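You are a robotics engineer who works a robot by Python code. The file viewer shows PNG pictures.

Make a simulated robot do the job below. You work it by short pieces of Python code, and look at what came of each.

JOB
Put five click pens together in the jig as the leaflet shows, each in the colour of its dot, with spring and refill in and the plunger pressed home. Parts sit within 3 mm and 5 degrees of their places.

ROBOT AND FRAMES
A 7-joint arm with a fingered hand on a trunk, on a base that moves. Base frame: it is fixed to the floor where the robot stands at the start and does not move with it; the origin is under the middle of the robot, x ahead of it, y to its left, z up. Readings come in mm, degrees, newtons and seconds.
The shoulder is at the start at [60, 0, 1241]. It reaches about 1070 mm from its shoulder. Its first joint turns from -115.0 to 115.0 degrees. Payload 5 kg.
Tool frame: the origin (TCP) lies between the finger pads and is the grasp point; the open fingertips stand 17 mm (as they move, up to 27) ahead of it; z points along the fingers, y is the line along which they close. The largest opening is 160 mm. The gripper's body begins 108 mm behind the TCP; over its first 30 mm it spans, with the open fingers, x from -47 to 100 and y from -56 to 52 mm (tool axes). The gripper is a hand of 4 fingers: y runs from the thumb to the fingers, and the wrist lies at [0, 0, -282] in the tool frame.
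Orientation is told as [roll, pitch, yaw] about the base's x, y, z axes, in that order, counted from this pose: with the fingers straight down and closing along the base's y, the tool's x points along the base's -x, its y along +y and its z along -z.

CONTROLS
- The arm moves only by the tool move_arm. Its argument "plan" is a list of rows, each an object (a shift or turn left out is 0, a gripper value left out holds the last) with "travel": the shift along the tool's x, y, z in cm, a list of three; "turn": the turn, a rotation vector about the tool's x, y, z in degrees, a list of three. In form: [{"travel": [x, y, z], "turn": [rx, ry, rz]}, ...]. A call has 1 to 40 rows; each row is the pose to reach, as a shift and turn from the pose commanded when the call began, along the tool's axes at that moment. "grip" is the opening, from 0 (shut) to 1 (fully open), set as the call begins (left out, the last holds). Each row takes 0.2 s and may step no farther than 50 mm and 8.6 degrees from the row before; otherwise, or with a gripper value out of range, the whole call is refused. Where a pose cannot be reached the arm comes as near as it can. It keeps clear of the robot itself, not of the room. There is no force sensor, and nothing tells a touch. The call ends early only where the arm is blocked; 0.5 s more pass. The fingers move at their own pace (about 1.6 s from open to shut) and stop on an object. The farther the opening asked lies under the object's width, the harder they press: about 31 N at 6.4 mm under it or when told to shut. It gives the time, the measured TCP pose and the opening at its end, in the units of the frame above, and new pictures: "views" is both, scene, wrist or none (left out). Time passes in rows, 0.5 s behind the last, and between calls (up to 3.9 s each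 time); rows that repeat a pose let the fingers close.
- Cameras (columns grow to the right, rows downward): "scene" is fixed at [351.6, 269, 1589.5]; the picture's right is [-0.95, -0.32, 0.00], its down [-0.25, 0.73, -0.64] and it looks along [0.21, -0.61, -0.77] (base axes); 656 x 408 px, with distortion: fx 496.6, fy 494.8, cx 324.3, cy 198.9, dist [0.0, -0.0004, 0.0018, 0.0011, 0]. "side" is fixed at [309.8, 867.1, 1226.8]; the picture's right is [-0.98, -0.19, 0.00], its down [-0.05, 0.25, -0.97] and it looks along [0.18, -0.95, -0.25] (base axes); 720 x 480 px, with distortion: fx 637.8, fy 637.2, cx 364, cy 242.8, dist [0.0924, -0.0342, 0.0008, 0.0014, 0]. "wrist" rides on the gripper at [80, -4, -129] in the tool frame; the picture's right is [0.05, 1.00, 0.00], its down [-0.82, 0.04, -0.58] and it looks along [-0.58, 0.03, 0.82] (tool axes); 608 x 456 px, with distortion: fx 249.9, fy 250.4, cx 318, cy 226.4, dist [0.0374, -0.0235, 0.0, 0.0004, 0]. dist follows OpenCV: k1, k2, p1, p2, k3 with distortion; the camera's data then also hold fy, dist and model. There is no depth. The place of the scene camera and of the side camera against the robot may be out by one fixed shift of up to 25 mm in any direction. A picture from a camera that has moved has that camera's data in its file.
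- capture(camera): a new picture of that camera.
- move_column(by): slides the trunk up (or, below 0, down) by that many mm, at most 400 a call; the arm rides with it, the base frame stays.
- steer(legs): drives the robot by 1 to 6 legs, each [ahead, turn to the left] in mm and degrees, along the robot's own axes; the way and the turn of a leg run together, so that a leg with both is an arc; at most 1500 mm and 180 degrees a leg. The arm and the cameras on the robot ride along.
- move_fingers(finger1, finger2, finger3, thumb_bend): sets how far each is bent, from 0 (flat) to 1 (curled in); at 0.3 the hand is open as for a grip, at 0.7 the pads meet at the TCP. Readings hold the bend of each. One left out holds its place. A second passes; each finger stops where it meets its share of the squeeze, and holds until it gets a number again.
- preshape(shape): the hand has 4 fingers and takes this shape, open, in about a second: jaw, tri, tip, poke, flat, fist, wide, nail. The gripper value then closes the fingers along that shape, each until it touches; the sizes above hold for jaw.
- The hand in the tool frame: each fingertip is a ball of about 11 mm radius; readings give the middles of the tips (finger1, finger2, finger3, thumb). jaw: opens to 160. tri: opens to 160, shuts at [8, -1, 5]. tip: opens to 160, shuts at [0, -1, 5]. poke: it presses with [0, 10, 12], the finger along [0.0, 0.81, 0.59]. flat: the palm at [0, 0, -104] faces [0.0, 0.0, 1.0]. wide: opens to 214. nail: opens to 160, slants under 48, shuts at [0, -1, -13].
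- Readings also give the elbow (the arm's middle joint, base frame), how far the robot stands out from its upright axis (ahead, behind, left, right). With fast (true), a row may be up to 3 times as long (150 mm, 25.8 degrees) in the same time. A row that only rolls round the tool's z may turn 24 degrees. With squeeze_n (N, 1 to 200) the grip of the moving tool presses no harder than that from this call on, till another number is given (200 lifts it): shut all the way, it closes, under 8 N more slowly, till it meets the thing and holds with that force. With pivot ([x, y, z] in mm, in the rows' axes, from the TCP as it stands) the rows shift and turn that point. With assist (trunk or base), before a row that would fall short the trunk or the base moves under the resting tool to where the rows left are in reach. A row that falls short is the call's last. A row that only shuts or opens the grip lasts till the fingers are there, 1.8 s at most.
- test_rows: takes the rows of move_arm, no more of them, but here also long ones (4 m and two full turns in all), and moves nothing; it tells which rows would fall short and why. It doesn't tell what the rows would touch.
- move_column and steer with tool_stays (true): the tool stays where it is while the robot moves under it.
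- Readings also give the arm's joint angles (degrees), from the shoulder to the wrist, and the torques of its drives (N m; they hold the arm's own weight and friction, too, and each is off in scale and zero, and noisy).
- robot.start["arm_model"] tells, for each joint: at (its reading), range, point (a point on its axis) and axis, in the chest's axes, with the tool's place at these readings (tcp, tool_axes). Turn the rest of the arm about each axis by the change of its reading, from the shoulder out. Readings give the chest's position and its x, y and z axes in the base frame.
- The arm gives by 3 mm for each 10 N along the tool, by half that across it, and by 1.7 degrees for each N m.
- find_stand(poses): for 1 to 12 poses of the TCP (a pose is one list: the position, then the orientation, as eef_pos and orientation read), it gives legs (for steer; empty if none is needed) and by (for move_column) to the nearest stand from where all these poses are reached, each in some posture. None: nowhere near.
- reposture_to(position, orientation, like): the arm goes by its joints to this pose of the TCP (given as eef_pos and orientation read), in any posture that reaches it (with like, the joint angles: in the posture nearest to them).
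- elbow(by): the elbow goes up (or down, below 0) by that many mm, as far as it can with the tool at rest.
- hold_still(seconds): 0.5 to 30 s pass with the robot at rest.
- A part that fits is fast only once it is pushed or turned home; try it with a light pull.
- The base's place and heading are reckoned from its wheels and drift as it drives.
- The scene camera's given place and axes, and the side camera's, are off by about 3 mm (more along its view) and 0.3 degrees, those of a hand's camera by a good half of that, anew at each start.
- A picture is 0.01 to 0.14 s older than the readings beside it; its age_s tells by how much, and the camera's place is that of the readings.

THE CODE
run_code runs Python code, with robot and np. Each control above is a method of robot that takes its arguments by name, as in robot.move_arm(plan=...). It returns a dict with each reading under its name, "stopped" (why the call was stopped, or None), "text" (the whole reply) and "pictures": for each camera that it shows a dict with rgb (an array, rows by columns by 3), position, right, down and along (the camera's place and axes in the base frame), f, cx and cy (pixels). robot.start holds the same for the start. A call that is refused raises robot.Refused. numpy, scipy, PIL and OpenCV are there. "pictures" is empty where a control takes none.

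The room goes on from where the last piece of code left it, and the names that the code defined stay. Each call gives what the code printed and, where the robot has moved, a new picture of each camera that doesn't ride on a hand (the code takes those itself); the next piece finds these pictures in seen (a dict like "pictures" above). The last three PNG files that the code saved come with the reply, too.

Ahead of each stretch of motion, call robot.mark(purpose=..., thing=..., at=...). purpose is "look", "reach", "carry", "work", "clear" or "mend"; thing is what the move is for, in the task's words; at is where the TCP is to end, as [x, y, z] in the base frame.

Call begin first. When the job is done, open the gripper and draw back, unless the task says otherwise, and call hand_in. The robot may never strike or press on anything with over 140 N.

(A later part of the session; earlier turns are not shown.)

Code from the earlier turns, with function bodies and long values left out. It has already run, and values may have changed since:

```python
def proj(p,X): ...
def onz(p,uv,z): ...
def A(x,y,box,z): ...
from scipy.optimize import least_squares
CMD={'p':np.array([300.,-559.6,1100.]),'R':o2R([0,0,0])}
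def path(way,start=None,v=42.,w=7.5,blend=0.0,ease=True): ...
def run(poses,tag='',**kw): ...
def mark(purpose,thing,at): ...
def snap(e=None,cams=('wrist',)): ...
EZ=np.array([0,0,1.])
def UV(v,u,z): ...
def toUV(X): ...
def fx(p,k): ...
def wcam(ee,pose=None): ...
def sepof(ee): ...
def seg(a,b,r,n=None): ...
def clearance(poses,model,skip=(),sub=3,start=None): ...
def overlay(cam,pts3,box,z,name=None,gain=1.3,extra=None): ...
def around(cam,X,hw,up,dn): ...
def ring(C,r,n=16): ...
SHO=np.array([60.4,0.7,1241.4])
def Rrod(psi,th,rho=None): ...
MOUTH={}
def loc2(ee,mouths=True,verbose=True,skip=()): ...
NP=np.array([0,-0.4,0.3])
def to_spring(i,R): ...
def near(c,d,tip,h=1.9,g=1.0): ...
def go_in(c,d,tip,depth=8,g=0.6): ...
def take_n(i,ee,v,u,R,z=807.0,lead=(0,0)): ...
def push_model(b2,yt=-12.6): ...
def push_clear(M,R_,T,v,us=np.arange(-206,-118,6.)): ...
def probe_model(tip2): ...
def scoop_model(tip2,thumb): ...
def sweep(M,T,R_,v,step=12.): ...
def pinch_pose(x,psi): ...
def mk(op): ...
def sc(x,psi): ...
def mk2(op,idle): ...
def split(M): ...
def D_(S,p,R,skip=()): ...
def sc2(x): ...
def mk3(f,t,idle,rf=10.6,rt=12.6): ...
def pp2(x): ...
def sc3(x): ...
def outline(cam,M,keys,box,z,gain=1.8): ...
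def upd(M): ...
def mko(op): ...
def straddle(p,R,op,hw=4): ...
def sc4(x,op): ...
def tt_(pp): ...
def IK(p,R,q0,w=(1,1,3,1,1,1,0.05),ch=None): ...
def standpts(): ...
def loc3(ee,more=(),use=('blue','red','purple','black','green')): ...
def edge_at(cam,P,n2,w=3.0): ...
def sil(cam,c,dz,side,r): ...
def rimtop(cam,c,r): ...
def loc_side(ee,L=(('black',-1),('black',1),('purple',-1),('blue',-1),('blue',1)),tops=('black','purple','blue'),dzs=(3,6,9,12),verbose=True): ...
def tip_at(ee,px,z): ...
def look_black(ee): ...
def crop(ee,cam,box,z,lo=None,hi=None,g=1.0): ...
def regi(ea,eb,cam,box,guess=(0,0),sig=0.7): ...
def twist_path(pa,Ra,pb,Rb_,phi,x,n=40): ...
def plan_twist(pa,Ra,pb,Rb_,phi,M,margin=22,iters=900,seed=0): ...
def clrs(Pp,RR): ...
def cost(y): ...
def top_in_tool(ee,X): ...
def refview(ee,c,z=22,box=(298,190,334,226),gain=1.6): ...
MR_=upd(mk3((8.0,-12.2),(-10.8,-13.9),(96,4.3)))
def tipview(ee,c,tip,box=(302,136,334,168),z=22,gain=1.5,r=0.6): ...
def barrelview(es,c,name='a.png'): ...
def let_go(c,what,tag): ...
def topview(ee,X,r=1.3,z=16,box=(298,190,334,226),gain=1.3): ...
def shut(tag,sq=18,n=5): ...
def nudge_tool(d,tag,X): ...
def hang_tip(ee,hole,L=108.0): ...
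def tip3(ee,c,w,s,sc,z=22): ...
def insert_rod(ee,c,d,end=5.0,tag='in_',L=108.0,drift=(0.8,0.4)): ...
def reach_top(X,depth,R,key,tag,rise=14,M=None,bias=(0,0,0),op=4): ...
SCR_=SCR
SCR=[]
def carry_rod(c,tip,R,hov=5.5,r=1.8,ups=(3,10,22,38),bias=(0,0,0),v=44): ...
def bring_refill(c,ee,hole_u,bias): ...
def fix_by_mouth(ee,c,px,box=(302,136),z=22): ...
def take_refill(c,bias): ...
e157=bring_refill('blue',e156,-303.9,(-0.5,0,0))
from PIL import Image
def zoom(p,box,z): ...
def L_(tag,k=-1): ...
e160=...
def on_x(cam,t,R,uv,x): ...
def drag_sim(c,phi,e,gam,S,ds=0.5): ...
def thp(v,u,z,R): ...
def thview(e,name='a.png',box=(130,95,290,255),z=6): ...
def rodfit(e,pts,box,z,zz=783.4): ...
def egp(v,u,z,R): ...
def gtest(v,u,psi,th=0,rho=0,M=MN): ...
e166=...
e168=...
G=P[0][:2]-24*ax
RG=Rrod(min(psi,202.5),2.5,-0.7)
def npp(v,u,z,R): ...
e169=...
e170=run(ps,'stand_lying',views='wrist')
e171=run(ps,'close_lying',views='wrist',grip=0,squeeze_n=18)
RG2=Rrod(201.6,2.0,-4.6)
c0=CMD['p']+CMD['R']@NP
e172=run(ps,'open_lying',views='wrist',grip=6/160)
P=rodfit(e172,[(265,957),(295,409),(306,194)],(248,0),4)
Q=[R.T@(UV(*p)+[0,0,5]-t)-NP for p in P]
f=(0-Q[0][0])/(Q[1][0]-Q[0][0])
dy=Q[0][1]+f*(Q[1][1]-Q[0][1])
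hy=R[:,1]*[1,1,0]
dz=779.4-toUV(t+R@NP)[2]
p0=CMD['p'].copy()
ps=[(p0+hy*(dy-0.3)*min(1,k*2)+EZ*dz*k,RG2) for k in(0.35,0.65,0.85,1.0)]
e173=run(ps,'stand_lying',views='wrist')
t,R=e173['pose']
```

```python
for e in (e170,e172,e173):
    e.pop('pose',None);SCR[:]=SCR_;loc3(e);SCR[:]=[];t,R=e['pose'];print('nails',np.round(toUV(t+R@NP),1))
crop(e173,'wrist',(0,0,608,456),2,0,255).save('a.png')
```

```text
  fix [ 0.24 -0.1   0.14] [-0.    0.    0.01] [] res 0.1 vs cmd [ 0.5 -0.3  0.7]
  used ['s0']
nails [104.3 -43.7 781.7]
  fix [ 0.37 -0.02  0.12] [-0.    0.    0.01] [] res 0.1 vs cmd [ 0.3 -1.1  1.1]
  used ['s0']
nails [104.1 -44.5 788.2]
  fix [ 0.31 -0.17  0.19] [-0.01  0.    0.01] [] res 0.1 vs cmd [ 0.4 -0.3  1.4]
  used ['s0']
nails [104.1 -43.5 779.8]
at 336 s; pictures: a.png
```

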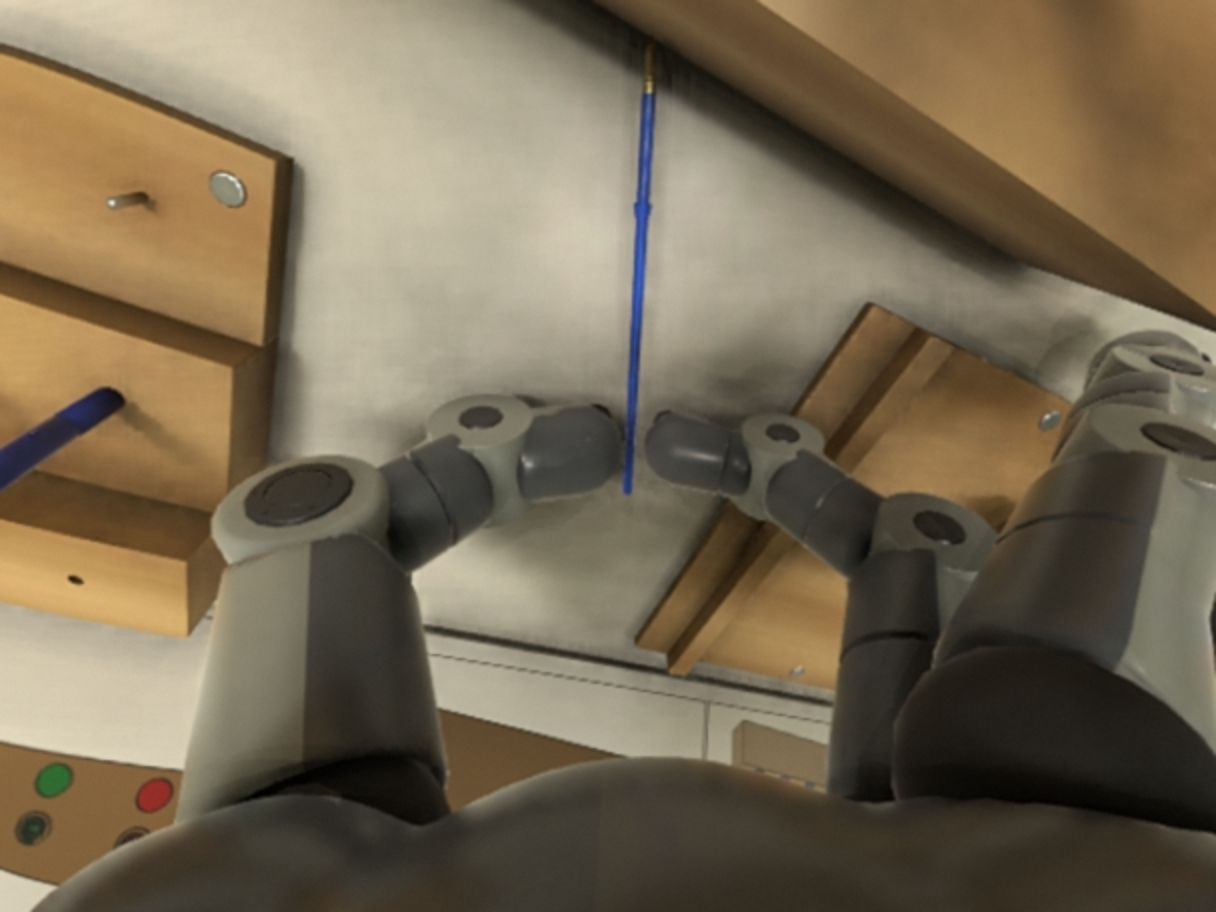

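```python
bx=(205,185,425,265)
ims=[crop(e,'wrist',bx,8,0,200,0.8) for e in(e172,e173)]
Sh=Image.new('RGB',(1760,1280));Sh.paste(ims[0],(0,0));Sh.paste(ims[1],(0,640));Sh.save('a.png')
def disc(e,c,r=9):
    g=e['pictures']['wrist']['rgb'].astype(float).mean(2);x0,y0=int(c[0])-r-5,int(c[1])-8;a=g[y0:y0+17,x0:x0+2*r+11];m=np.median(np.r_[a[:,0],a[:,-1],a[0],a[-1]]);w=np.clip((m-a)/m-0.12,0,0.2);yy,xx=np.mgrid[:a.shape[0],:a.shape[1]]
    return np.round([x0+(w*xx).sum()/w.sum(),y0+(w*yy).sum()/w.sum()],2)
for e in(e172,e173):print(disc(e,(240,209)),disc(e,(391,216),7))
cam=wcam(e173)
for z in (780,781,782,783):print(z,np.round(toUV(onz(cam,A(293,158,(0,0),2),z)),1))
print(np.round(toUV(onz(cam,A(276,157,(0,0),2),788.5)),1))
```

```text
[239.76 208.33] [391.34 215.69]
[239.92 208.25] [391.17 215.53]
780 [  71.9 -137.4  780. ]
781 [  71.7 -137.   781. ]
782 [  71.4 -136.6  782. ]
783 [  71.2 -136.2  783. ]
[  70.9 -136.9  788.5]
at 336 s; pictures: a.png
```

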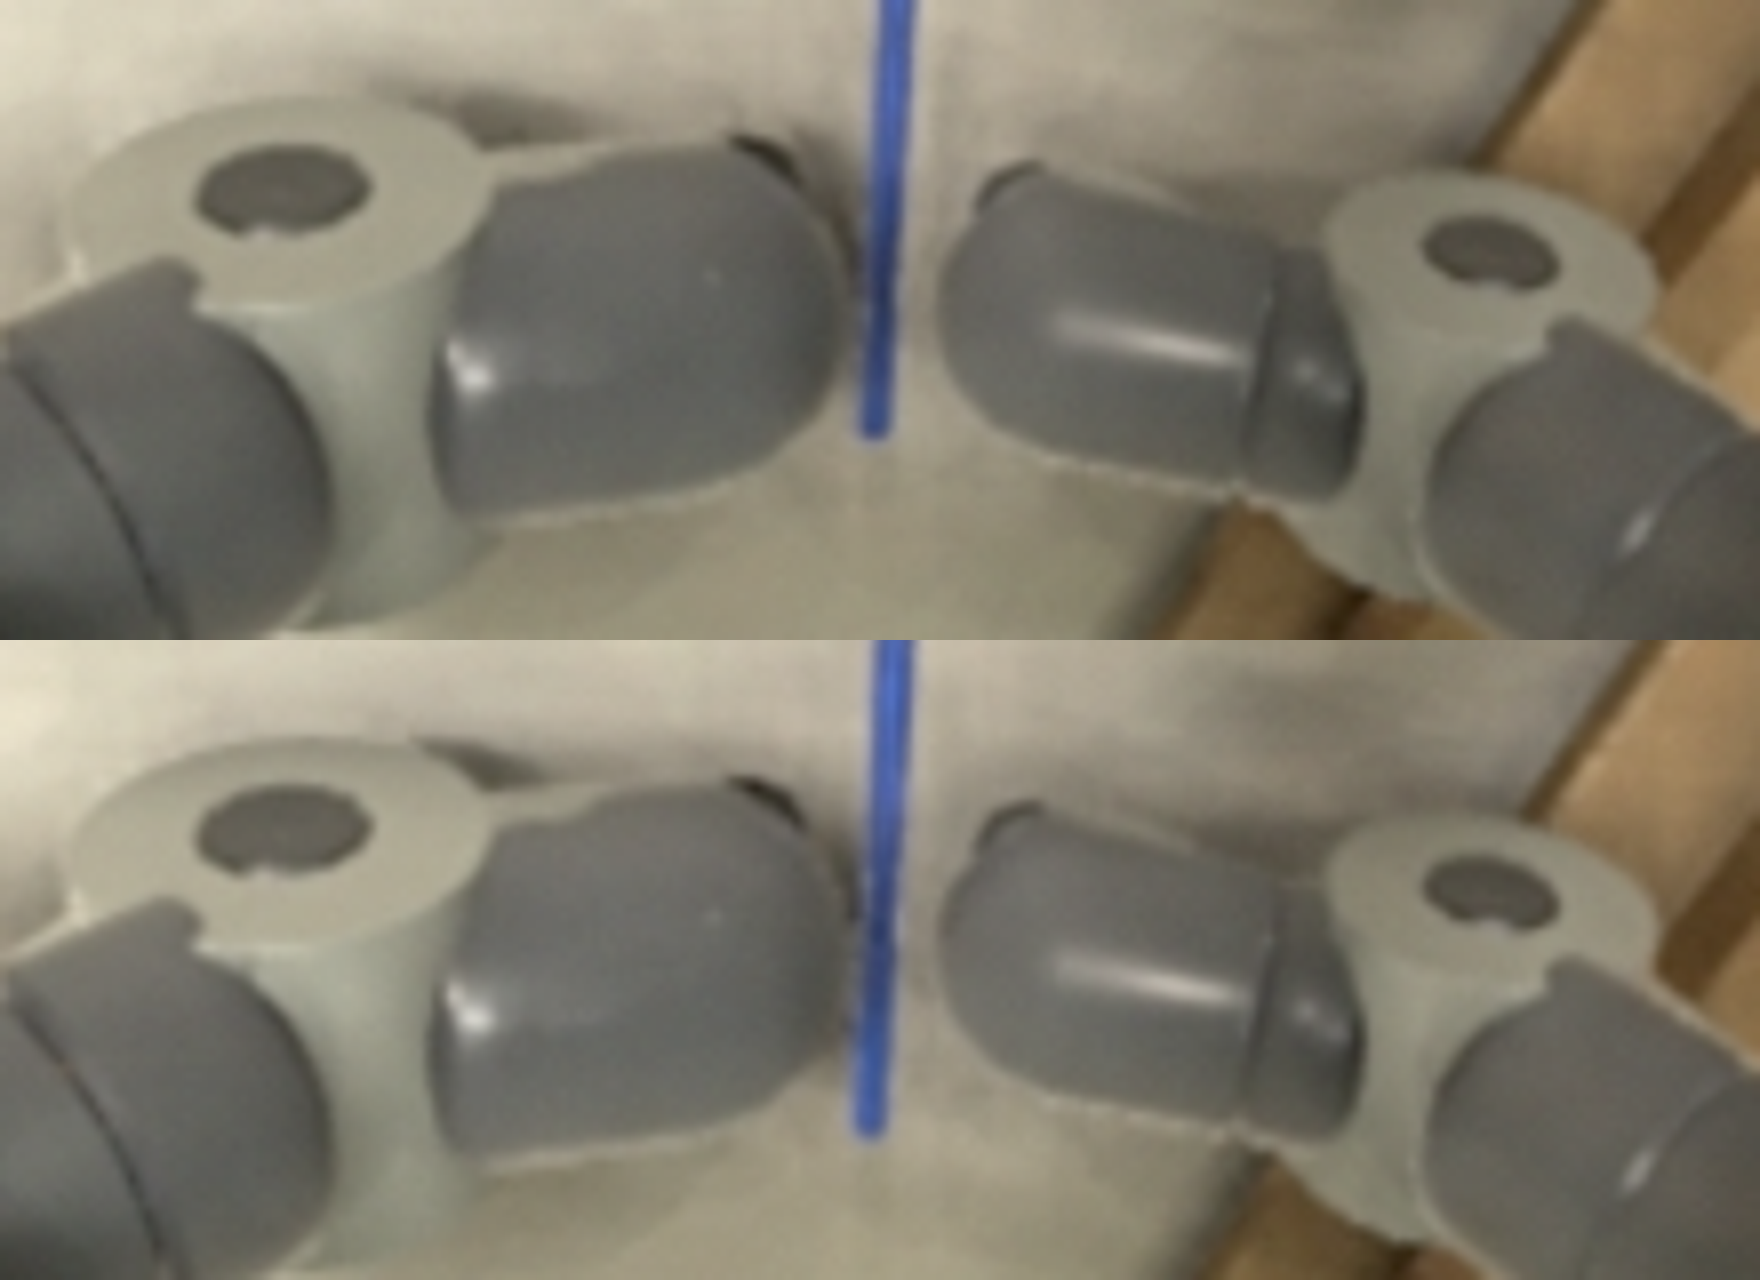

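```python
Dx=fx(e173['pictures']['side'],'D');g=Dx['rgb'].astype(float)
cam=wcam(e173);Pw=[toUV(onz(cam,A(*p,(0,0),2),783.4)) for p in((627.5,492),(642,210),(648,95))];print(np.round(Pw,1))
def uline(v):return np.interp(v,[Pw[2][0],Pw[1][0],Pw[0][0]],[Pw[2][1],Pw[1][1],Pw[0][1]])
for x in(283,284,285,301,302,303,319,320,321):
    col=g[329:340,x];w=np.clip(np.median(col[:,0])-col[:,0]-12,0,None);y=329+(w*np.arange(11)).sum()/w.sum()
    sol=least_squares(lambda q:proj(Dx,UV(q[0],uline(q[0]),q[1]))-[x,y],[90,783]);print(x,round(y,2),np.round(sol.x,1))
# back end from the wrist views
obs=[(wcam(e168),A(628.8,347,(0,0),2)),(wcam(e169),A(267,943,(248,0),4)),(wcam(e172),A(265,957,(248,0),4)),(wcam(e173),A(870,1140-640,(205,185),8))]
sol=least_squares(lambda q:np.concatenate([proj(c,UV(*q))-uv for c,uv in obs]),[126,-36,783]);print(np.round(sol.x,1),np.round(sol.fun,1))
obs=[(wcam(e168),A(638.5,87,(0,0),2)),(wcam(e169),A(307,192,(248,0),4)),(wcam(e172),A(306,194,(248,0),4)),(wcam(e173),A(648,95,(0,0),2)),(wcam(e166),A(308,346,(120,110),5))]
sol=least_squares(lambda q:np.concatenate([proj(c,UV(*q))-uv for c,uv in obs]),[30,-73,783]);print(np.round(sol.x,1),np.round(sol.fun,1))
obs=[(wcam(e157),A(103,933,(285,12),11)),(wcam(e160),A(843,110,(130,105),8))]
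sol=least_squares(lambda q:np.concatenate([proj(c,UV(*q))-uv for c,uv in obs]),[42,-80,783]);print(np.round(sol.x,1),np.round(sol.fun,1))
```

```text
[[125.8 -35.3 783.4]
 [ 49.9 -65.8 783.4]
 [ 30.2 -73.7 783.4]]
283 334.49 [124.2 782.1]
284 334.47 [122.5 782. ]
285 334.43 [120.9 782. ]
301 333.67 [ 94.1 782.4]
302 333.63 [ 92.4 782.4]
303 333.59 [ 90.8 782.4]
319 332.74 [ 63.8 782.9]
320 332.73 [ 62.1 782.9]
321 332.76 [ 60.5 782.7]
[125.9 -35.5 784. ] [ 0.8 -0.4 -0.1  1.2 -0.2  0.1 -0.3 -0.9]
[ 29.9 -73.7 782.9] [ 0.8 -0.5 -0.3  0.9 -0.4  0.2  0.2 -0.8  0.1  0.1]
[ 41.4 -80.6 781.1] [0.4 0.7 0.3 0.2]
at 336 s; pictures: none, as the robot has not moved
```

```python
ps=[(CMD['p']-EZ*2.0,RG2)]
e174=run(ps,'stand_lying',views='wrist');SCR[:]=SCR_;loc3(e174);SCR[:]=[];t,R=e174['pose'];print('nails',np.round(toUV(t+R@NP),1),np.round(e174['joint torques'],1))
for e in(e173,e174):print(disc(e,(240,209)),disc(e,(391,216),7))
ims=[crop(e,'wrist',bx,8,0,200,0.8) for e in(e173,e174)]
Sh=Image.new('RGB',(1760,1280));Sh.paste(ims[0],(0,0));Sh.paste(ims[1],(0,640));Sh.save('a.png')
```

```text
t 336.3 pos [624.2, -161.6, 778.8] ori [4.4, 1.8, 16.2] w 6.9 stop None | cmd [ 624.1 -160.4  776.8] dR 0.46
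   tips [[29.8, 123.6, -14.0], [-0.5, 13.8, -11.9], [-30.1, 124.8, -15.1], [-0.2, -14.8, -15.4]] bend [0.02, 0.73, 0.01, 0.86] q [44.9, 73.6, 41.4, 84.2, -69.8, 56.3, -105.2]
  fix [ 0.35  0.24 -0.01] [-0.    0.    0.01] [] res 0.1 vs cmd [ 0.7 -1.   2.4]
  used ['s0']
nails [104.5 -44.2 778.8] [ -0.  -20.5   7.1  -6.7   0.3  -0.1  -0. ]
[239.92 208.25] [391.17 215.53]
[240.28 208.41] [391.12 215.58]
at 336 s; pictures: scene, side, a.png
```

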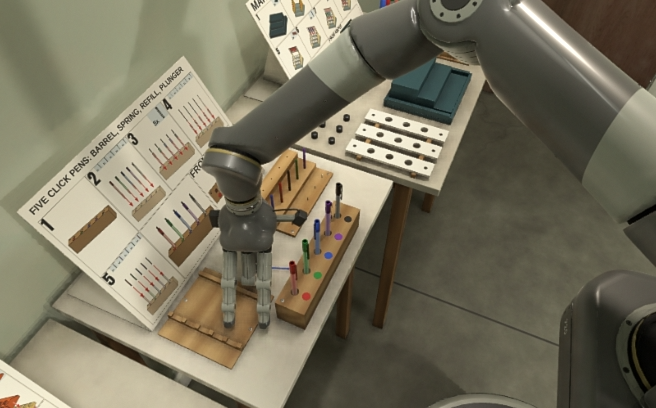

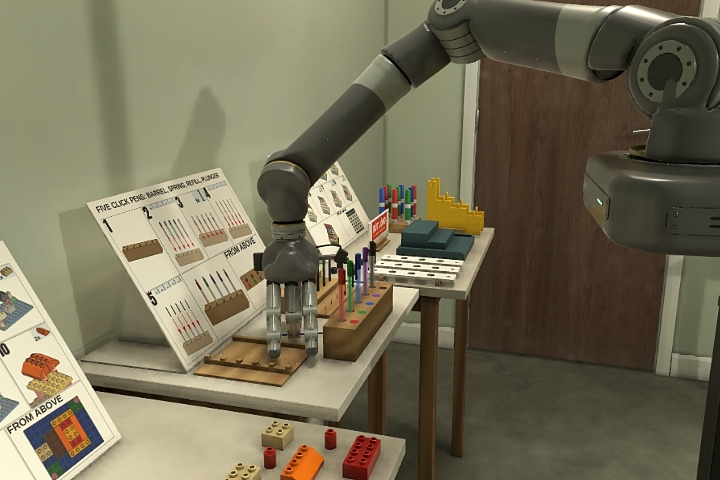

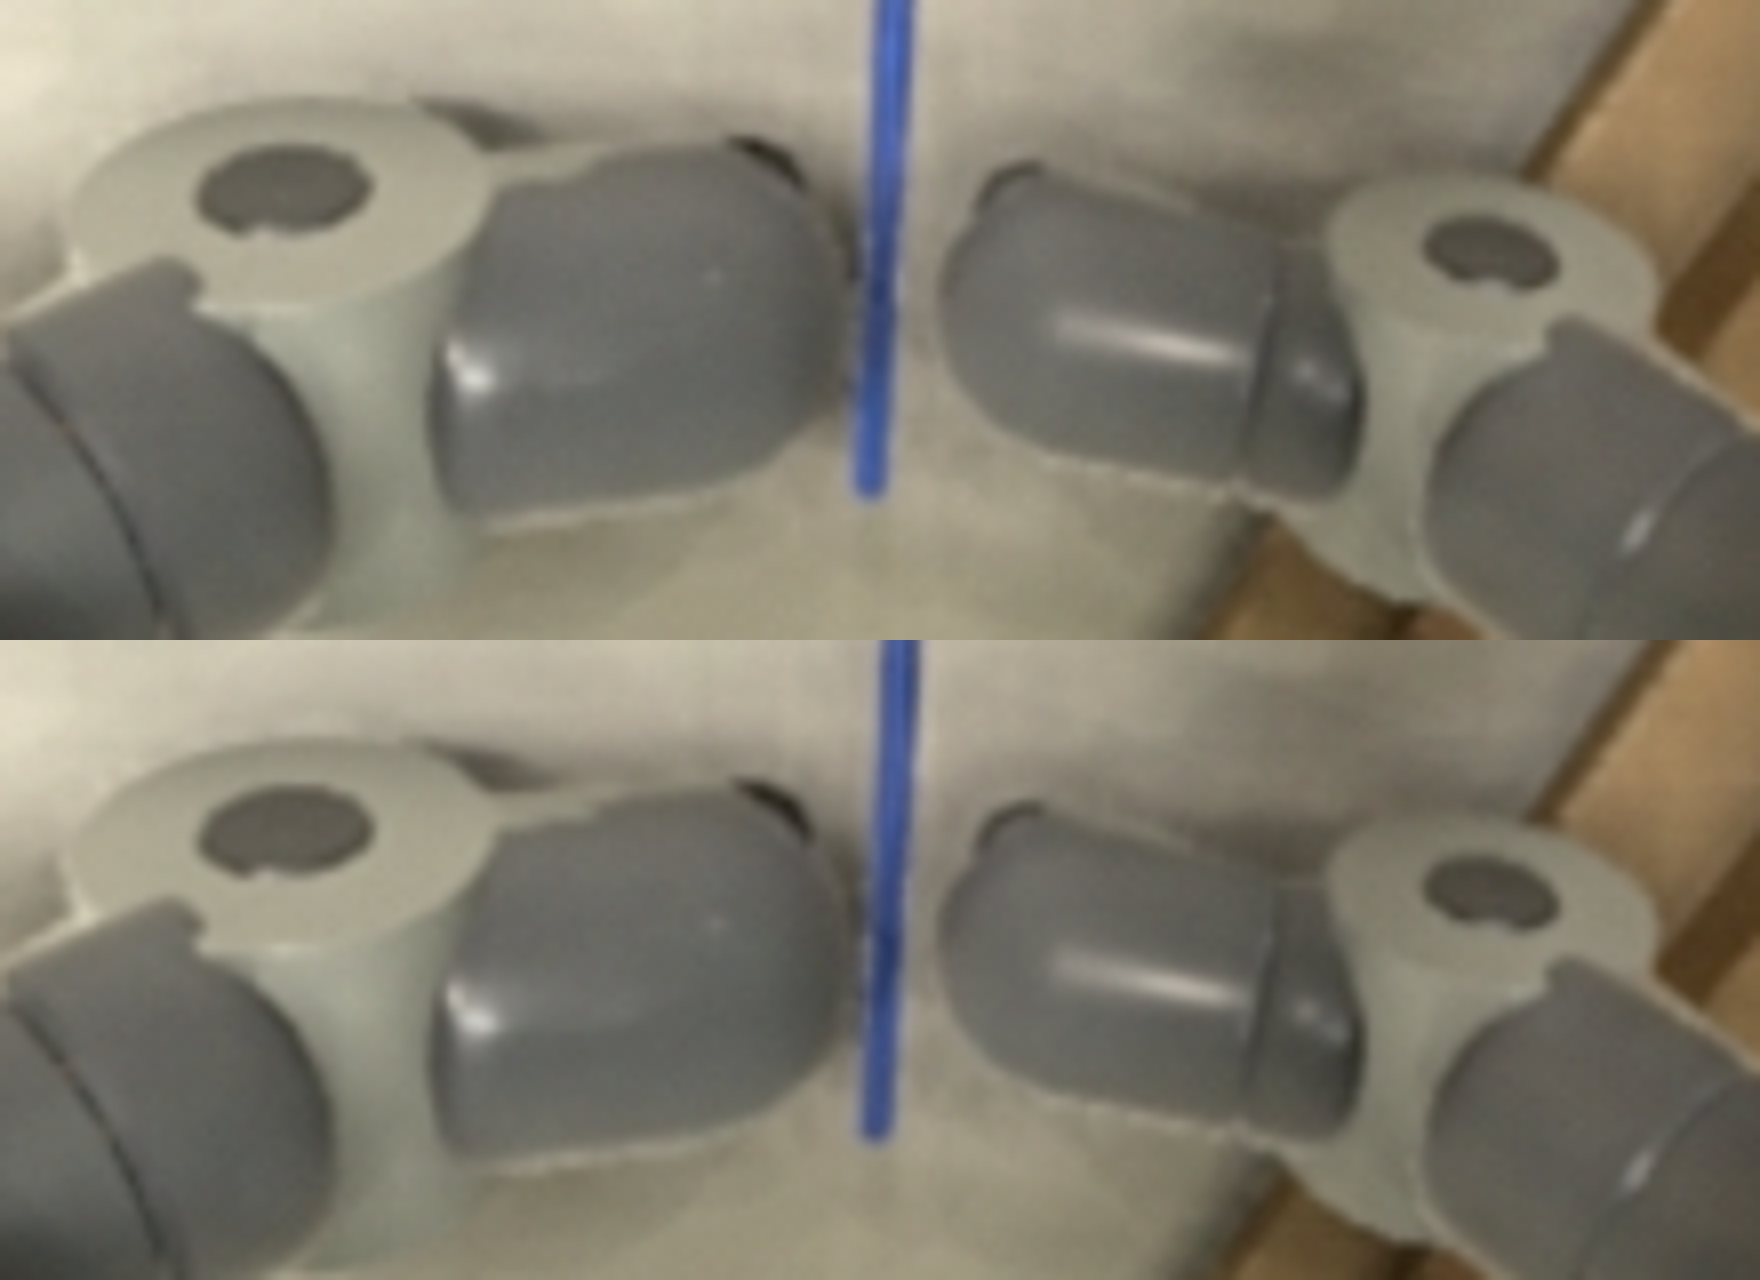

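```python
ps=[(CMD['p']-EZ*1.2,RG2)]*4
e175=run(ps,'close_lying',views='wrist',grip=0,squeeze_n=18);SCR[:]=SCR_;loc3(e175);SCR[:]=[];t,R=e175['pose'];print('nails',np.round(toUV(t+R@NP),1),'sep',sepof(e175))
crop(e175,'wrist',(258,150,378,260),9,0,200,0.8).save('a.png');crop(e175,'wrist',(248,0,388,280),4,0,220).save('b.png')
```

```text
t 337.6 pos [624.7, -160.8, 777.2] ori [4.5, 1.7, 16.2] w 0.0 stop None | cmd [ 624.1 -160.4  775.6] dR 0.47
   tips [[30.5, 114.1, -5.6], [-0.1, 5.3, -12.8], [-30.1, 115.7, -8.3], [0.3, -9.6, -14.4]] bend [0.11, 0.76, 0.09, 0.87] q [44.9, 73.8, 41.4, 84.1, -69.7, 56.3, -105.4]
  fix [0.74 0.14 0.1 ] [-0.    0.    0.02] [] res 0.1 vs cmd [ 1.1 -0.9  2.6]
  used ['s0']
nails [104.8 -44.1 777.8] sep 14.990997298378783
at 338 s; pictures: scene, side, a.png, b.png
```

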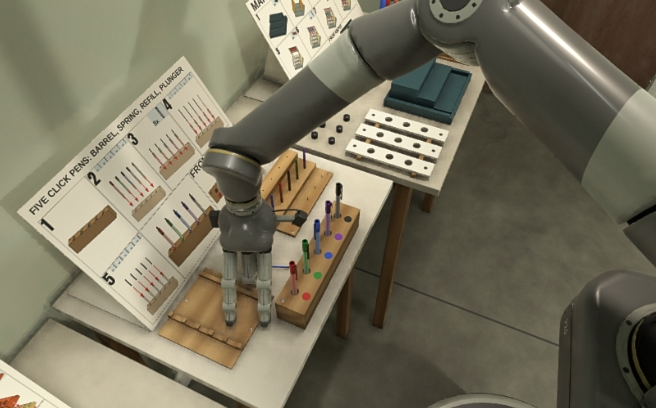

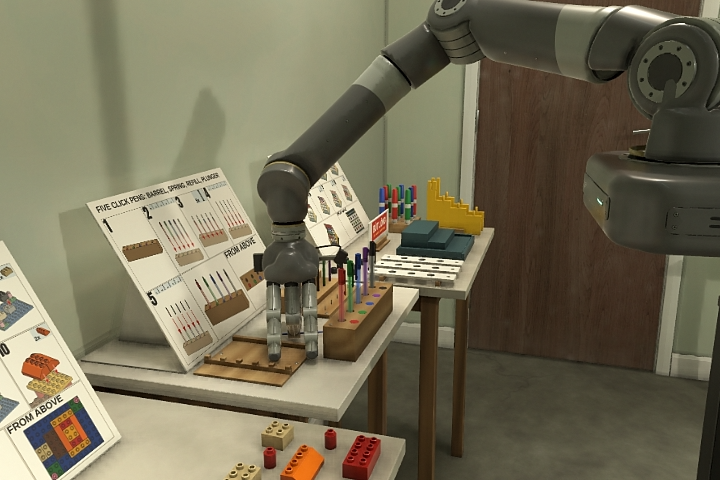

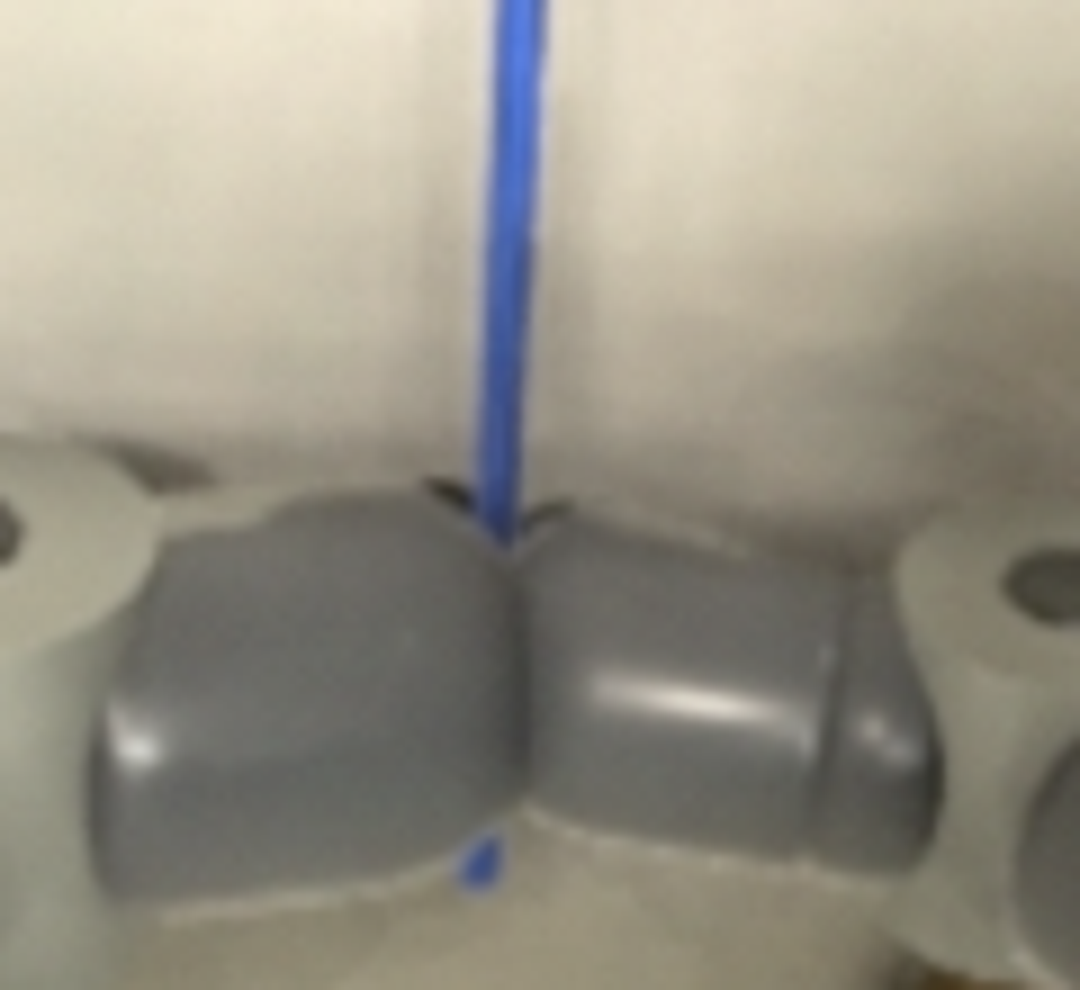

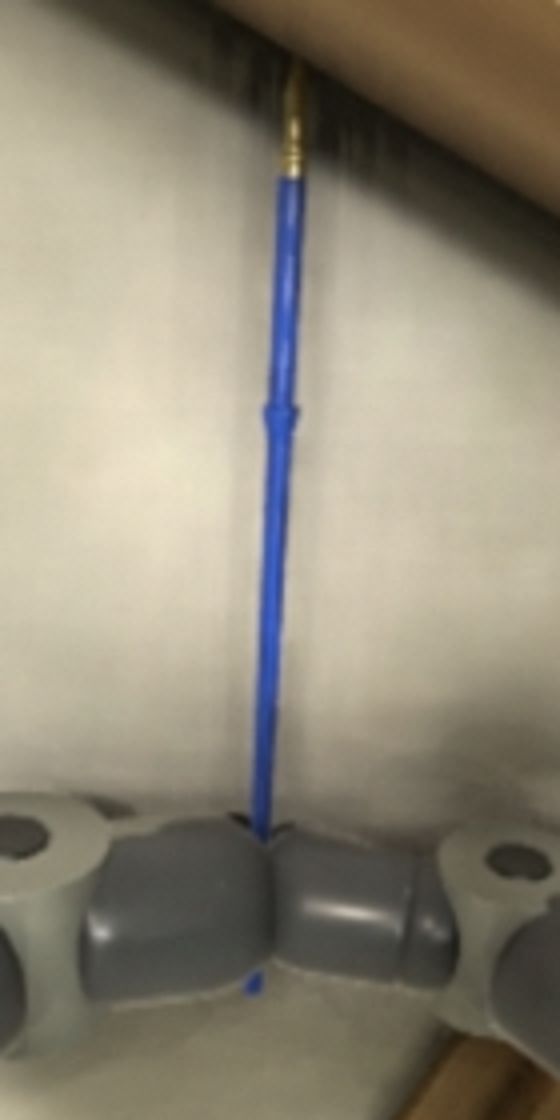

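```python
p0=CMD['p'].copy();hx=-(RG2[:,0]*[1,1,0])
ps=[(p0+EZ*z+hx*h,RG2) for z,h in((4,0.5),(10,3),(18,6),(27,8),(34,9))]
mark('mend','blue refill',ps[-1][0]);e176=run(ps,'lift_lying',views='wrist');loc2(e176);print(sepof(e176))
ims=[crop(e,'wrist',(268,0,368,270),4,0,220) for e in(e175,e176)]
Sh=Image.new('RGB',(800,1080));Sh.paste(ims[0],(0,0));Sh.paste(ims[1],(400,0));Sh.save('a.png');snap(e176,('side',));crop(e176,'side',(255,280,335,360),10,0,220).save('b.png')
```

```text
t 339.1 pos [633.0, -158.0, 810.5] ori [4.6, 1.8, 16.2] w 0.0 stop None | cmd [ 632.8 -158.   809.6] dR 0.40
   tips [[29.9, 115.5, -7.0], [-0.1, 5.3, -12.8], [-29.9, 113.4, -6.3], [0.0, -10.5, -14.9]] bend [0.11, 0.76, 0.12, 0.86] q [44.9, 70.7, 42.6, 84.6, -68.0, 58.9, -106.8]
  used []
  fix [0. 0. 0.] [0. 0. 0.] [] res 0 vs cmd [ 0.2 -0.3  1.1]
15.93925970677434
at 339 s; pictures: scene, side, a.png, b.png
```

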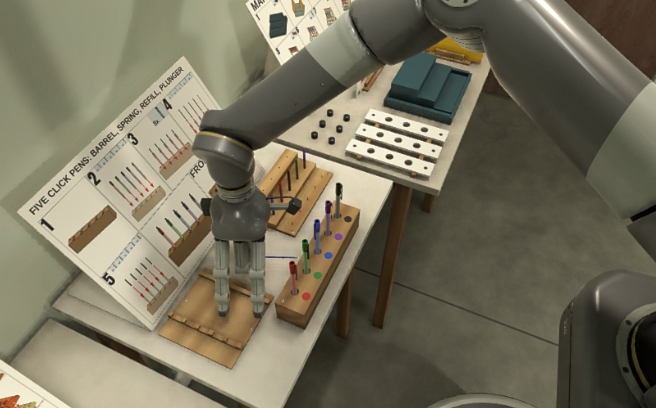

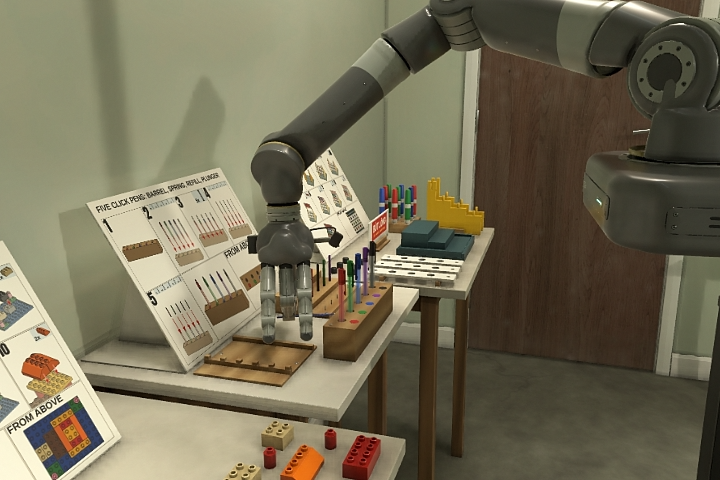

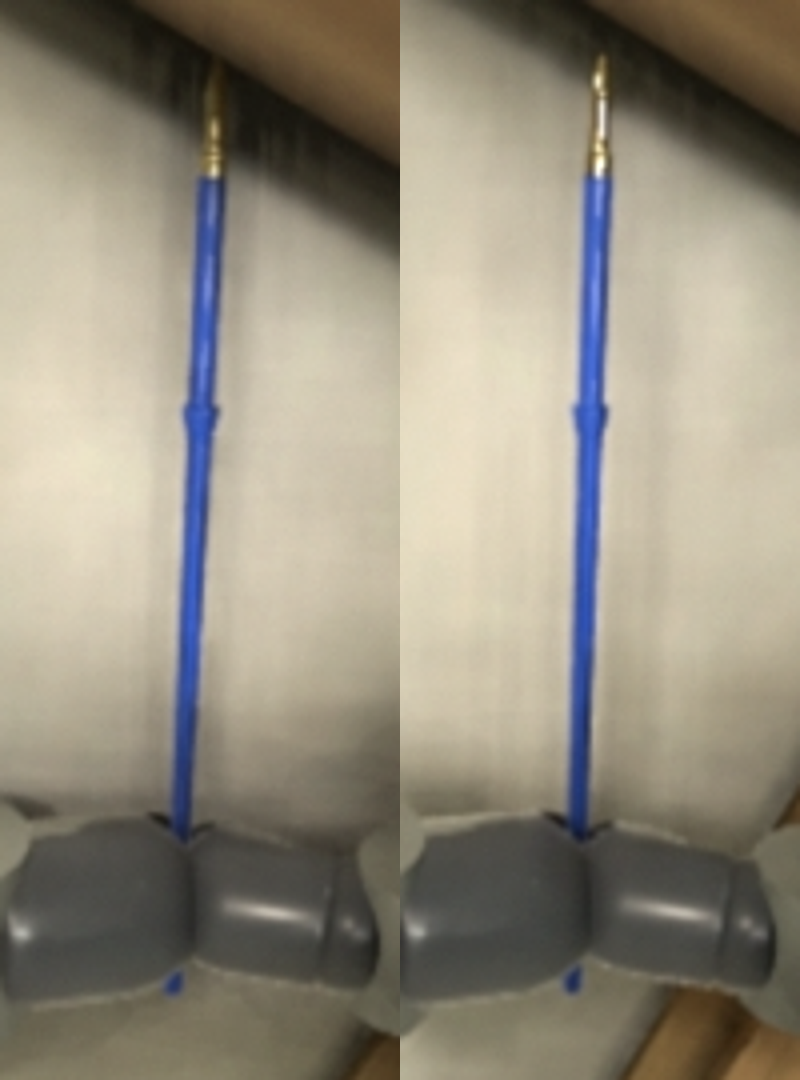

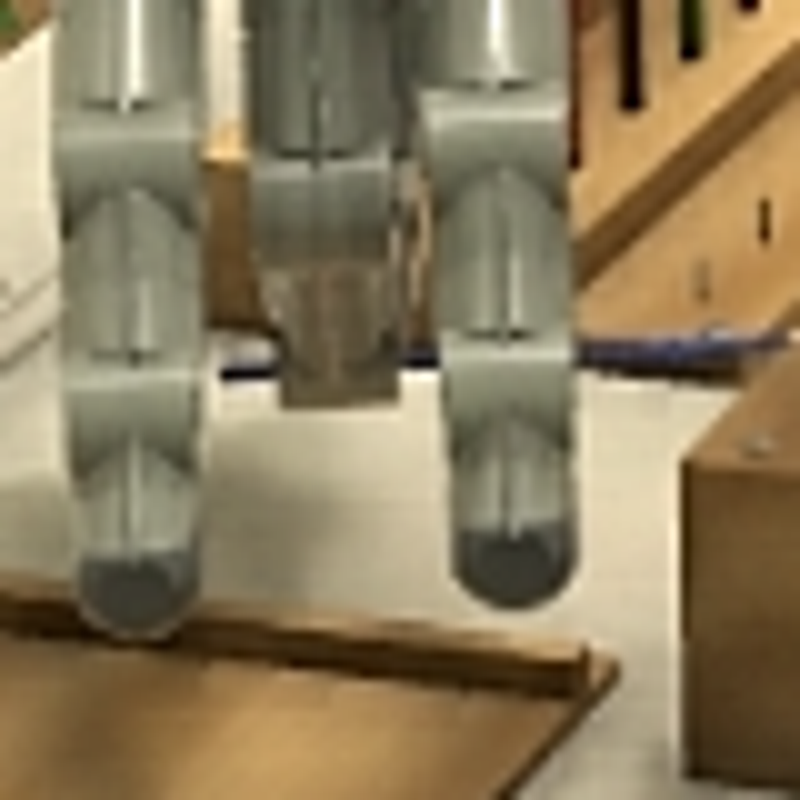

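```python
def rod_in_tool(e,pts,z0=-3.3,side=None):
    cam=wcam(e);t,R=e['pose']
    def geo(x):
        d=np.array([1,x[3],x[4]]);d/=np.linalg.norm(d);b=np.array([0,x[1],x[2]])-d*x[0];return b,d
    def f(x):
        b,d=geo(x);r=[(proj(cam,t+R@(b+d*s))-uv)/0.3 for s,uv in pts]+[[(x[2]-z0)/1.0]]
        return np.concatenate(r)
    sol=least_squares(f,[24,0,-3,0,0]);b,d=geo(sol.x);print(np.round(sol.x,3),np.round(sol.fun,1));return b,d
b_,d_=rod_in_tool(e176,[(0,A(173,993,(268,0),4)),(82,A(190,412,(268,0),4)),(103.5,A(198,177,(268,0),4))])
t,R=e176['pose'];cam=wcam(e176)
sl=least_squares(lambda s:proj(cam,t+R@(b_+d_*s[0]))-A(203,53,(268,0),4),[112]);LT=sl.x[0];TIPT=b_+d_*LT;print(LT,np.round(TIPT,1),np.round(d_,3))
Dx=fx(e176['pictures']['side'],'D');overlay(Dx,np.array([t+R@(b_+d_*s) for s in(0,8,40,70,82,95,103.5)]),(265,300,345,330),16,'a.png',gain=1.2)
print(e176['joint angles'])
for az in(0,10,21.6,35):
  for be in(35,0):
    R=Rrod(180+az,-(90-be),0);p=MOUTH['blue']+[0,0,5]-R@TIPT
    q=IK(p,R,[80,70,40,115,-85,-20,-90]);print(az,be,np.round(toUV(p)),np.round(q),round(np.linalg.norm(p-282*R[:,2]-SHO)))
```

```text
[22.506 -2.427 -5.211 -0.011  0.073] [-0.1 -0.5  0.4 -0.2 -0.3  0.4 -1.9]
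113.32460620508787 [90.6 -3.5  1.4] [ 0.997 -0.011  0.073]
[44.9, 70.7, 42.6, 84.6, -68.0, 58.9, -106.8]
0 35 [  51.  -89. 1009.] [  70.   39.   39.  141.   -5.  -45. -103.] 337
0 0 [  -1.  -89. 1024.] [ 110.   91.   46.  143.  -43.  -60. -132.] 325
10 35 [  50.  -80. 1009.] [ 75.  40.  40. 138. -26. -37. -98.] 354
10 0 [  -2.  -89. 1024.] [ 109.   83.   45.  138.  -60.  -53. -114.] 353
21.6 35 [  46.  -70. 1009.] [ 80.  43.  42. 133. -56. -30. -85.] 380
21.6 0 [  -2.  -89. 1024.] [105.  76.  43. 131. -80. -53. -90.] 394
35 35 [  40.  -60. 1009.] [ 81.  45.  42. 127. -93. -31. -59.] 418
35 0 [  -3.  -90. 1024.] [100.  72.  41. 121. -98. -60. -65.] 450
at 339 s; pictures: a.png
```

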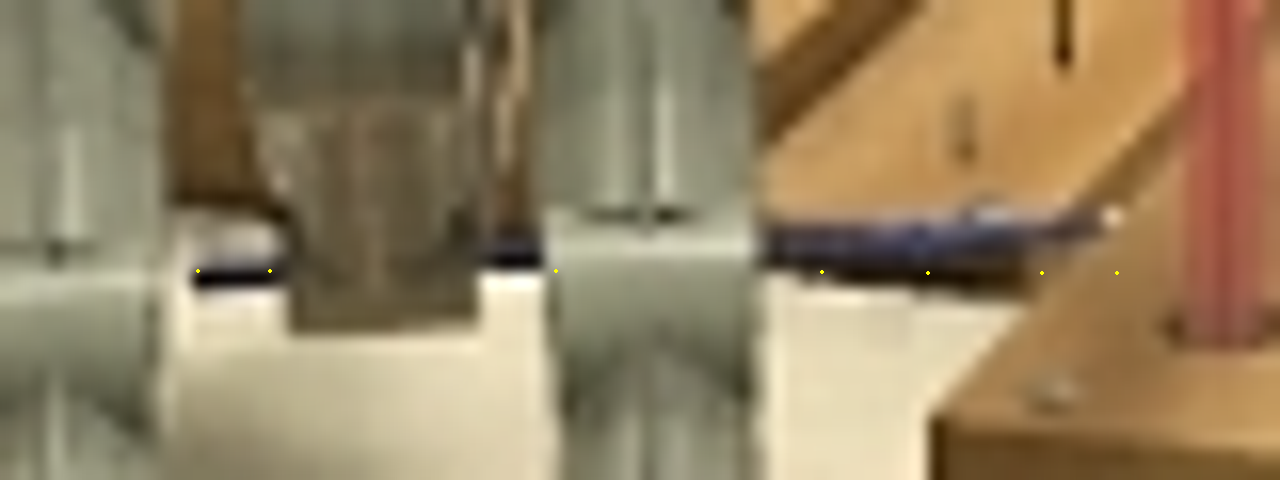

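```python
cam=wcam(e176)
def geo(x):
    d=np.array([1,x[3],x[4]]);d/=np.linalg.norm(d);return np.array([0,x[1],x[2]])-d*x[0],d
wp=[A(173,993,(268,0),4),A(190,412,(268,0),4),A(198,177,(268,0),4),A(203,53,(268,0),4)]
def f(x):
    b,d=geo(x);ss=[0,*x[5:8]];r=[(proj(cam,t+R_e@(b+d*s))-uv)/0.3 for s,uv in zip(ss,wp)]
    r+=[[(proj(Dx,t+R_e@(b+d*x[6]))[1]-A(1095,218,(265,300),16)[1])/0.3,(proj(Dx,t+R_e@(b+d*x[5]))[1]-A(925,238,(265,300),16)[1])/0.4,(proj(Dx,t+R_e@b)[1]-A(200,274,(265,300),16)[1])/0.5,(x[2]+3.8)/0.8]]
    return np.concatenate(r)
t,R_e=e176['pose'];sol=least_squares(f,[23,-2,-4,0,0,82,103,112]);print(np.round(sol.x,3),np.round(sol.fun,1));b_,d_=geo(sol.x);TIPT=b_+d_*sol.x[7];print(np.round(TIPT,1))
def Rslant(az,be):return Rrod(180+az,-(90-be),0)
MC=dict(MR_);MC['part']=np.array(seg(b_,TIPT,1.6));MC['idle']=np.array(seg([30,80,-40],[30,116,-7],11.5)+seg([-30,80,-40],[-30,116,-7],11.5))
RS=Rslant(30,35);ph=MOUTH['blue']+[0,0,6]-RS@TIPT
def tipp(v,u,z,R):return (UV(v,u,z)-R@TIPT,R)
print(np.round(toUV(CMD['p']+CMD['R']@TIPT),1))
way=[tipp(38,-74,850,Rrod(202.5,0,-3))+(22,),tipp(40,-78,905,Rslant(24,78))+(30,),tipp(28,-84,948,Rslant(27,57))+(30,),tipp(6,-91,945,Rslant(30,39))+(22,),(ph,RS,9)]
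ps=path(way,w=5.5);print(len(ps));clearance(ps[:-2],MC);print(tt_(ps))
ps2=ps+path([tipp(0,-92,926,RS)+(5,),tipp(0,-92,922,Rslant(30,20)),tipp(0,-92,912,Rslant(30,6)),tipp(0,-92,885,Rslant(30,0))],start=ps[-1],w=5);print(len(ps2),tt_(ps2));clearance(ps2[len(ps):],MC,skip=(('part','b_blue'),('part','clip_blue')),start=ps[-1])
q=np.array(e176['joint angles'])
for p,R in ps2[::2]:q=IK(p,R,q,w=(1,1,3,1,1,1,0.3));print(np.round(q),end=' ')
```

```text
[ 24.066  -2.453  -5.157  -0.01   -0.004  84.104 104.836 114.07 ] [-0.4 -0.   0.7  0.   0.2 -0.  -0.6 -0.   0.7 -0.6  1.6 -1.7]
[90.  -3.4 -5.5]
[ 29.9 -76.1 817.9]
14
  clear: [('part-jig', 7.1, 0), ('part-clip_blue', 14.4, 11), ('part-b_blue', 14.5, 11), ('f1-jig', 17.1, 0), ('idle-jig', 17.1, 0), ('f1-rail', 19.4, 0)]
every row is in reach
24 would fall short: row 20, 21, 22, 23, 24 (row 20: joint 1 at its end (1 is at the shoulder); short by 6.0 mm and 4.0 degrees; another posture of the arm reaches the last pose; with assist the robot looks for a place from which the
  clear: [('f1-clip_red', 26.3, 9), ('f1-b_red', 28.8, 9), ('th-b_purple', 32.5, 9), ('th-clip_purple', 32.5, 9), ('th-clip_black', 33.1, 9), ('th-clip_blue', 33.5, 9)]
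[  45.   70.   43.   85.  -68.   58. -106.] [  47.   63.   44.   92.  -66.   52. -103.] [  53.   54.   46.  103.  -62.   39. -100.] [  62.   48.   48.  112.  -54.   24. -103.] [  73.   46.   54.  120.  -44.   12. -112.] [  87.   54.   61.  126.  -40.    4. -124.] [  97.   64.   65.  129.  -40.    2. -135.] [  99.   66.   64.  129.  -40.    1. -137.] [ 102.   72.   65.  129.  -40.    1. -142.] [ 112.   87.   67.  129.  -38.    6. -159.] [ 120.  101.   67.  127.  -35.   14. -178.] [ 128.  115.   64.  123.  -32.   25. -197.]
at 339 s; pictures: scene, side
```

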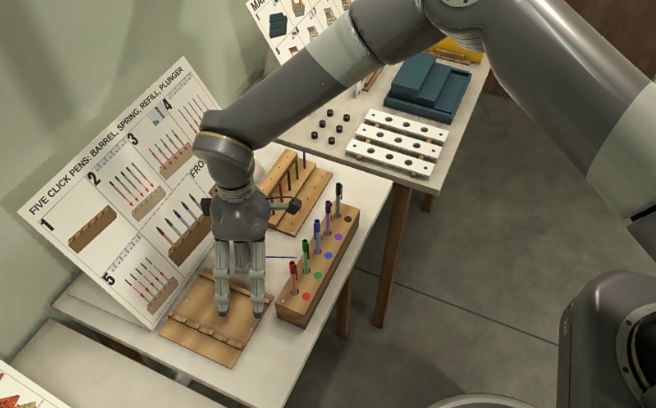

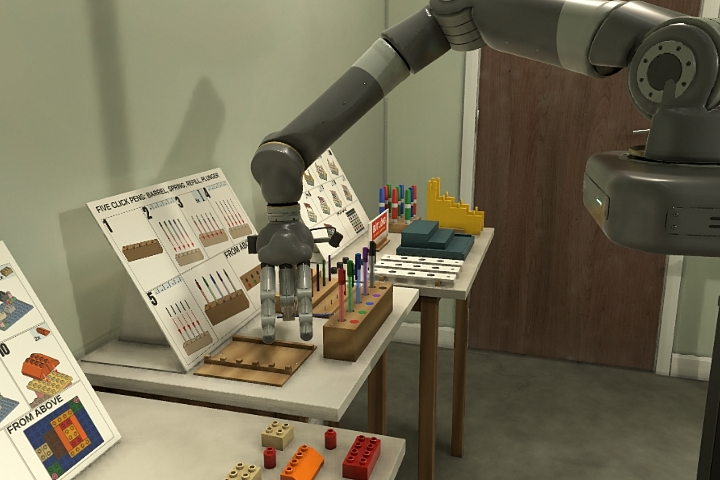

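```python
def carry_b(az,az2=None,be=35):
    az2=az if az2 is None else az2;RS=Rslant(az,be);da=az-22;h=np.array([np.cos(np.radians(az)),np.sin(np.radians(az))])
    way=[tipp(38,-74,850,Rrod(202.5+da*0.1,0,-3))+(22,),tipp(40,-78,905,Rslant(22+da*0.4,78))+(30,),tipp(28*h[0],-92+16*h[1],950,Rslant(22+da*0.75,57))+(30,),tipp(6*h[0],-92+6*h[1],945,Rslant(az,be+4))+(22,),tipp(0,-92,935,RS)+(9,)]
    ps=path(way,w=6)
    ps2=path([tipp(0,-92,926,RS)+(5,),tipp(0,-92,922,Rslant((az+az2)/2,20)),tipp(0,-92,912,Rslant(az2,6)),tipp(0,-92,880,Rslant(az2,0))],start=ps[-1],w=5)
    return ps,ps2
for az in(-20,-10,0,10,20,40,50,60,70,80):
    a,b=carry_b(az);print(az,len(a),len(a+b),tt_(a+b)[:130])
```

```text
-20 15 25 every row is in reach
-10 14 24 every row is in reach
0 14 24 every row is in reach
10 14 24 every row is in reach
20 13 23 every row is in reach
40 14 24 would fall short: row 20, 21, 22, 23, 24 (row 20: joint 1, 7 at its end (1 is at the shoulder); short by 5.0 mm and 3.0 degrees; a
50 14 24 would fall short: row 20, 21, 22, 23, 24 (row 20: joint 1, 7 at its end (1 is at the shoulder); short by 4.0 mm and 3.0 degrees; a
60 15 25 would fall short: row 20, 21, 22, 23, 24, 25 (row 20: the arm would meet the robot's body; short by 6.0 mm and 4.0 degrees; anothe
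70 16 26 would fall short: row 16, 17, 18, 19, 20, 21, 22, 23, 24, 25, 26 (row 16: joint 7 at its end (1 is at the shoulder); short by 4.0 
80 17 27 would fall short: row 15, 16, 17, 18, 19, 20, 21, 22, 23, 24, 25, 26, 27 (row 15: joint 7 at its end (1 is at the shoulder); short
at 339 s; pictures: scene, side
```

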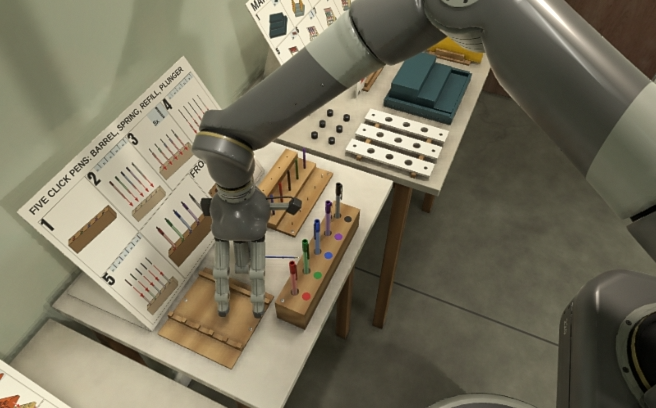

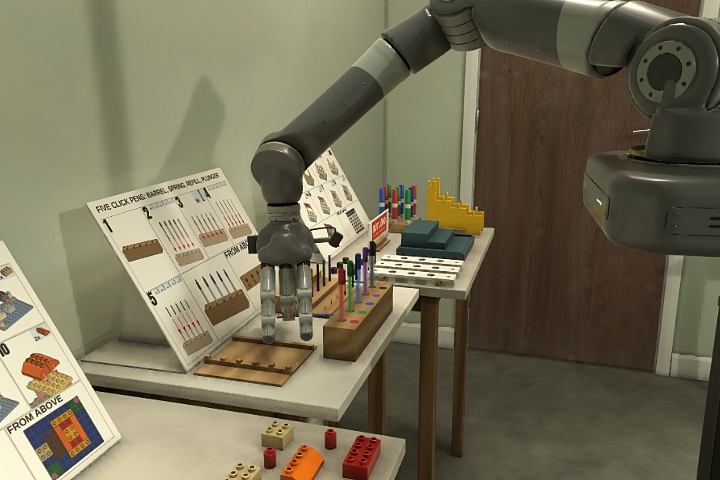

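```python
AZ=13;a,b=carry_b(AZ);a[-1]=(a[-1][0]+EZ*1,a[-1][1]);c_=clearance(a[1:-2],MC,start=a[0]);s=tt_(a+b);print(s)
if c_>6 and 'every row' in s:
    mark('mend','blue refill',a[-1][0]);e177=run(a,'hov_blue2',views='wrist');loc2(e177);print(sepof(e177));snap(e177,('scene','side'))
def slantview(e,c='blue'):
    t,R=e['pose'];LN=np.array([t+R@(TIPT-d_*s) for s in(0,9,20,30)]);print('tip',np.round(toUV(LN[0])-toUV(MOUTH[c]),1))
    ims=[overlay(wcam(e),LN,(298,0,342,50),14,None,gain=1.3,extra=ring(MOUTH[c],3.15,14))]+[overlay(c_,LN,around(c_,MOUTH[c],15,24,8),22,None,gain=1.2,extra=ring(MOUTH[c],4.7,6)) for c_ in(fx(e['pictures']['side'],'D'),fx(e['pictures']['scene'],'S'))]
    S=Image.new('RGB',(sum(i.width for i in ims),max(i.height for i in ims)));x=0
    for i in ims:S.paste(i,(x,0));x+=i.width
    S.save('a.png');crop(e,'wrist',(218,0,418,270),4,0,230).save('b.png')
slantview(e177)
```

```text
clear: [('part-jig', 10.1, 0), ('part-clip_blue', 14.4, 10), ('part-b_blue', 14.5, 10), ('f1-jig', 20.4, 0), ('idle-jig', 22.0, 0), ('f1-rail', 29.6, 0)]
every row is in reach
t 342.5 pos [571.4, -188.1, 1007.5] ori [-0.4, -55.3, 7.7] w 0.0 stop None | cmd [ 571.4 -188.5 1006.6] dR 0.40
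   tips [[29.8, 110.9, -3.5], [0.1, 5.7, -12.8], [-29.9, 108.8, -3.6], [-0.5, -9.6, -13.9]] bend [0.14, 0.76, 0.15, 0.86] q [55.0, 33.3, 18.2, 136.5, -37.7, -46.8, -75.1]
  used []
  fix [0. 0. 0.] [0. 0. 0.] [] res 0 vs cmd [0.  0.6 1.3]
15.351221449773957
tip [0.3 0.5 8.4]
at 342 s; pictures: scene, side, a.png, b.png
```

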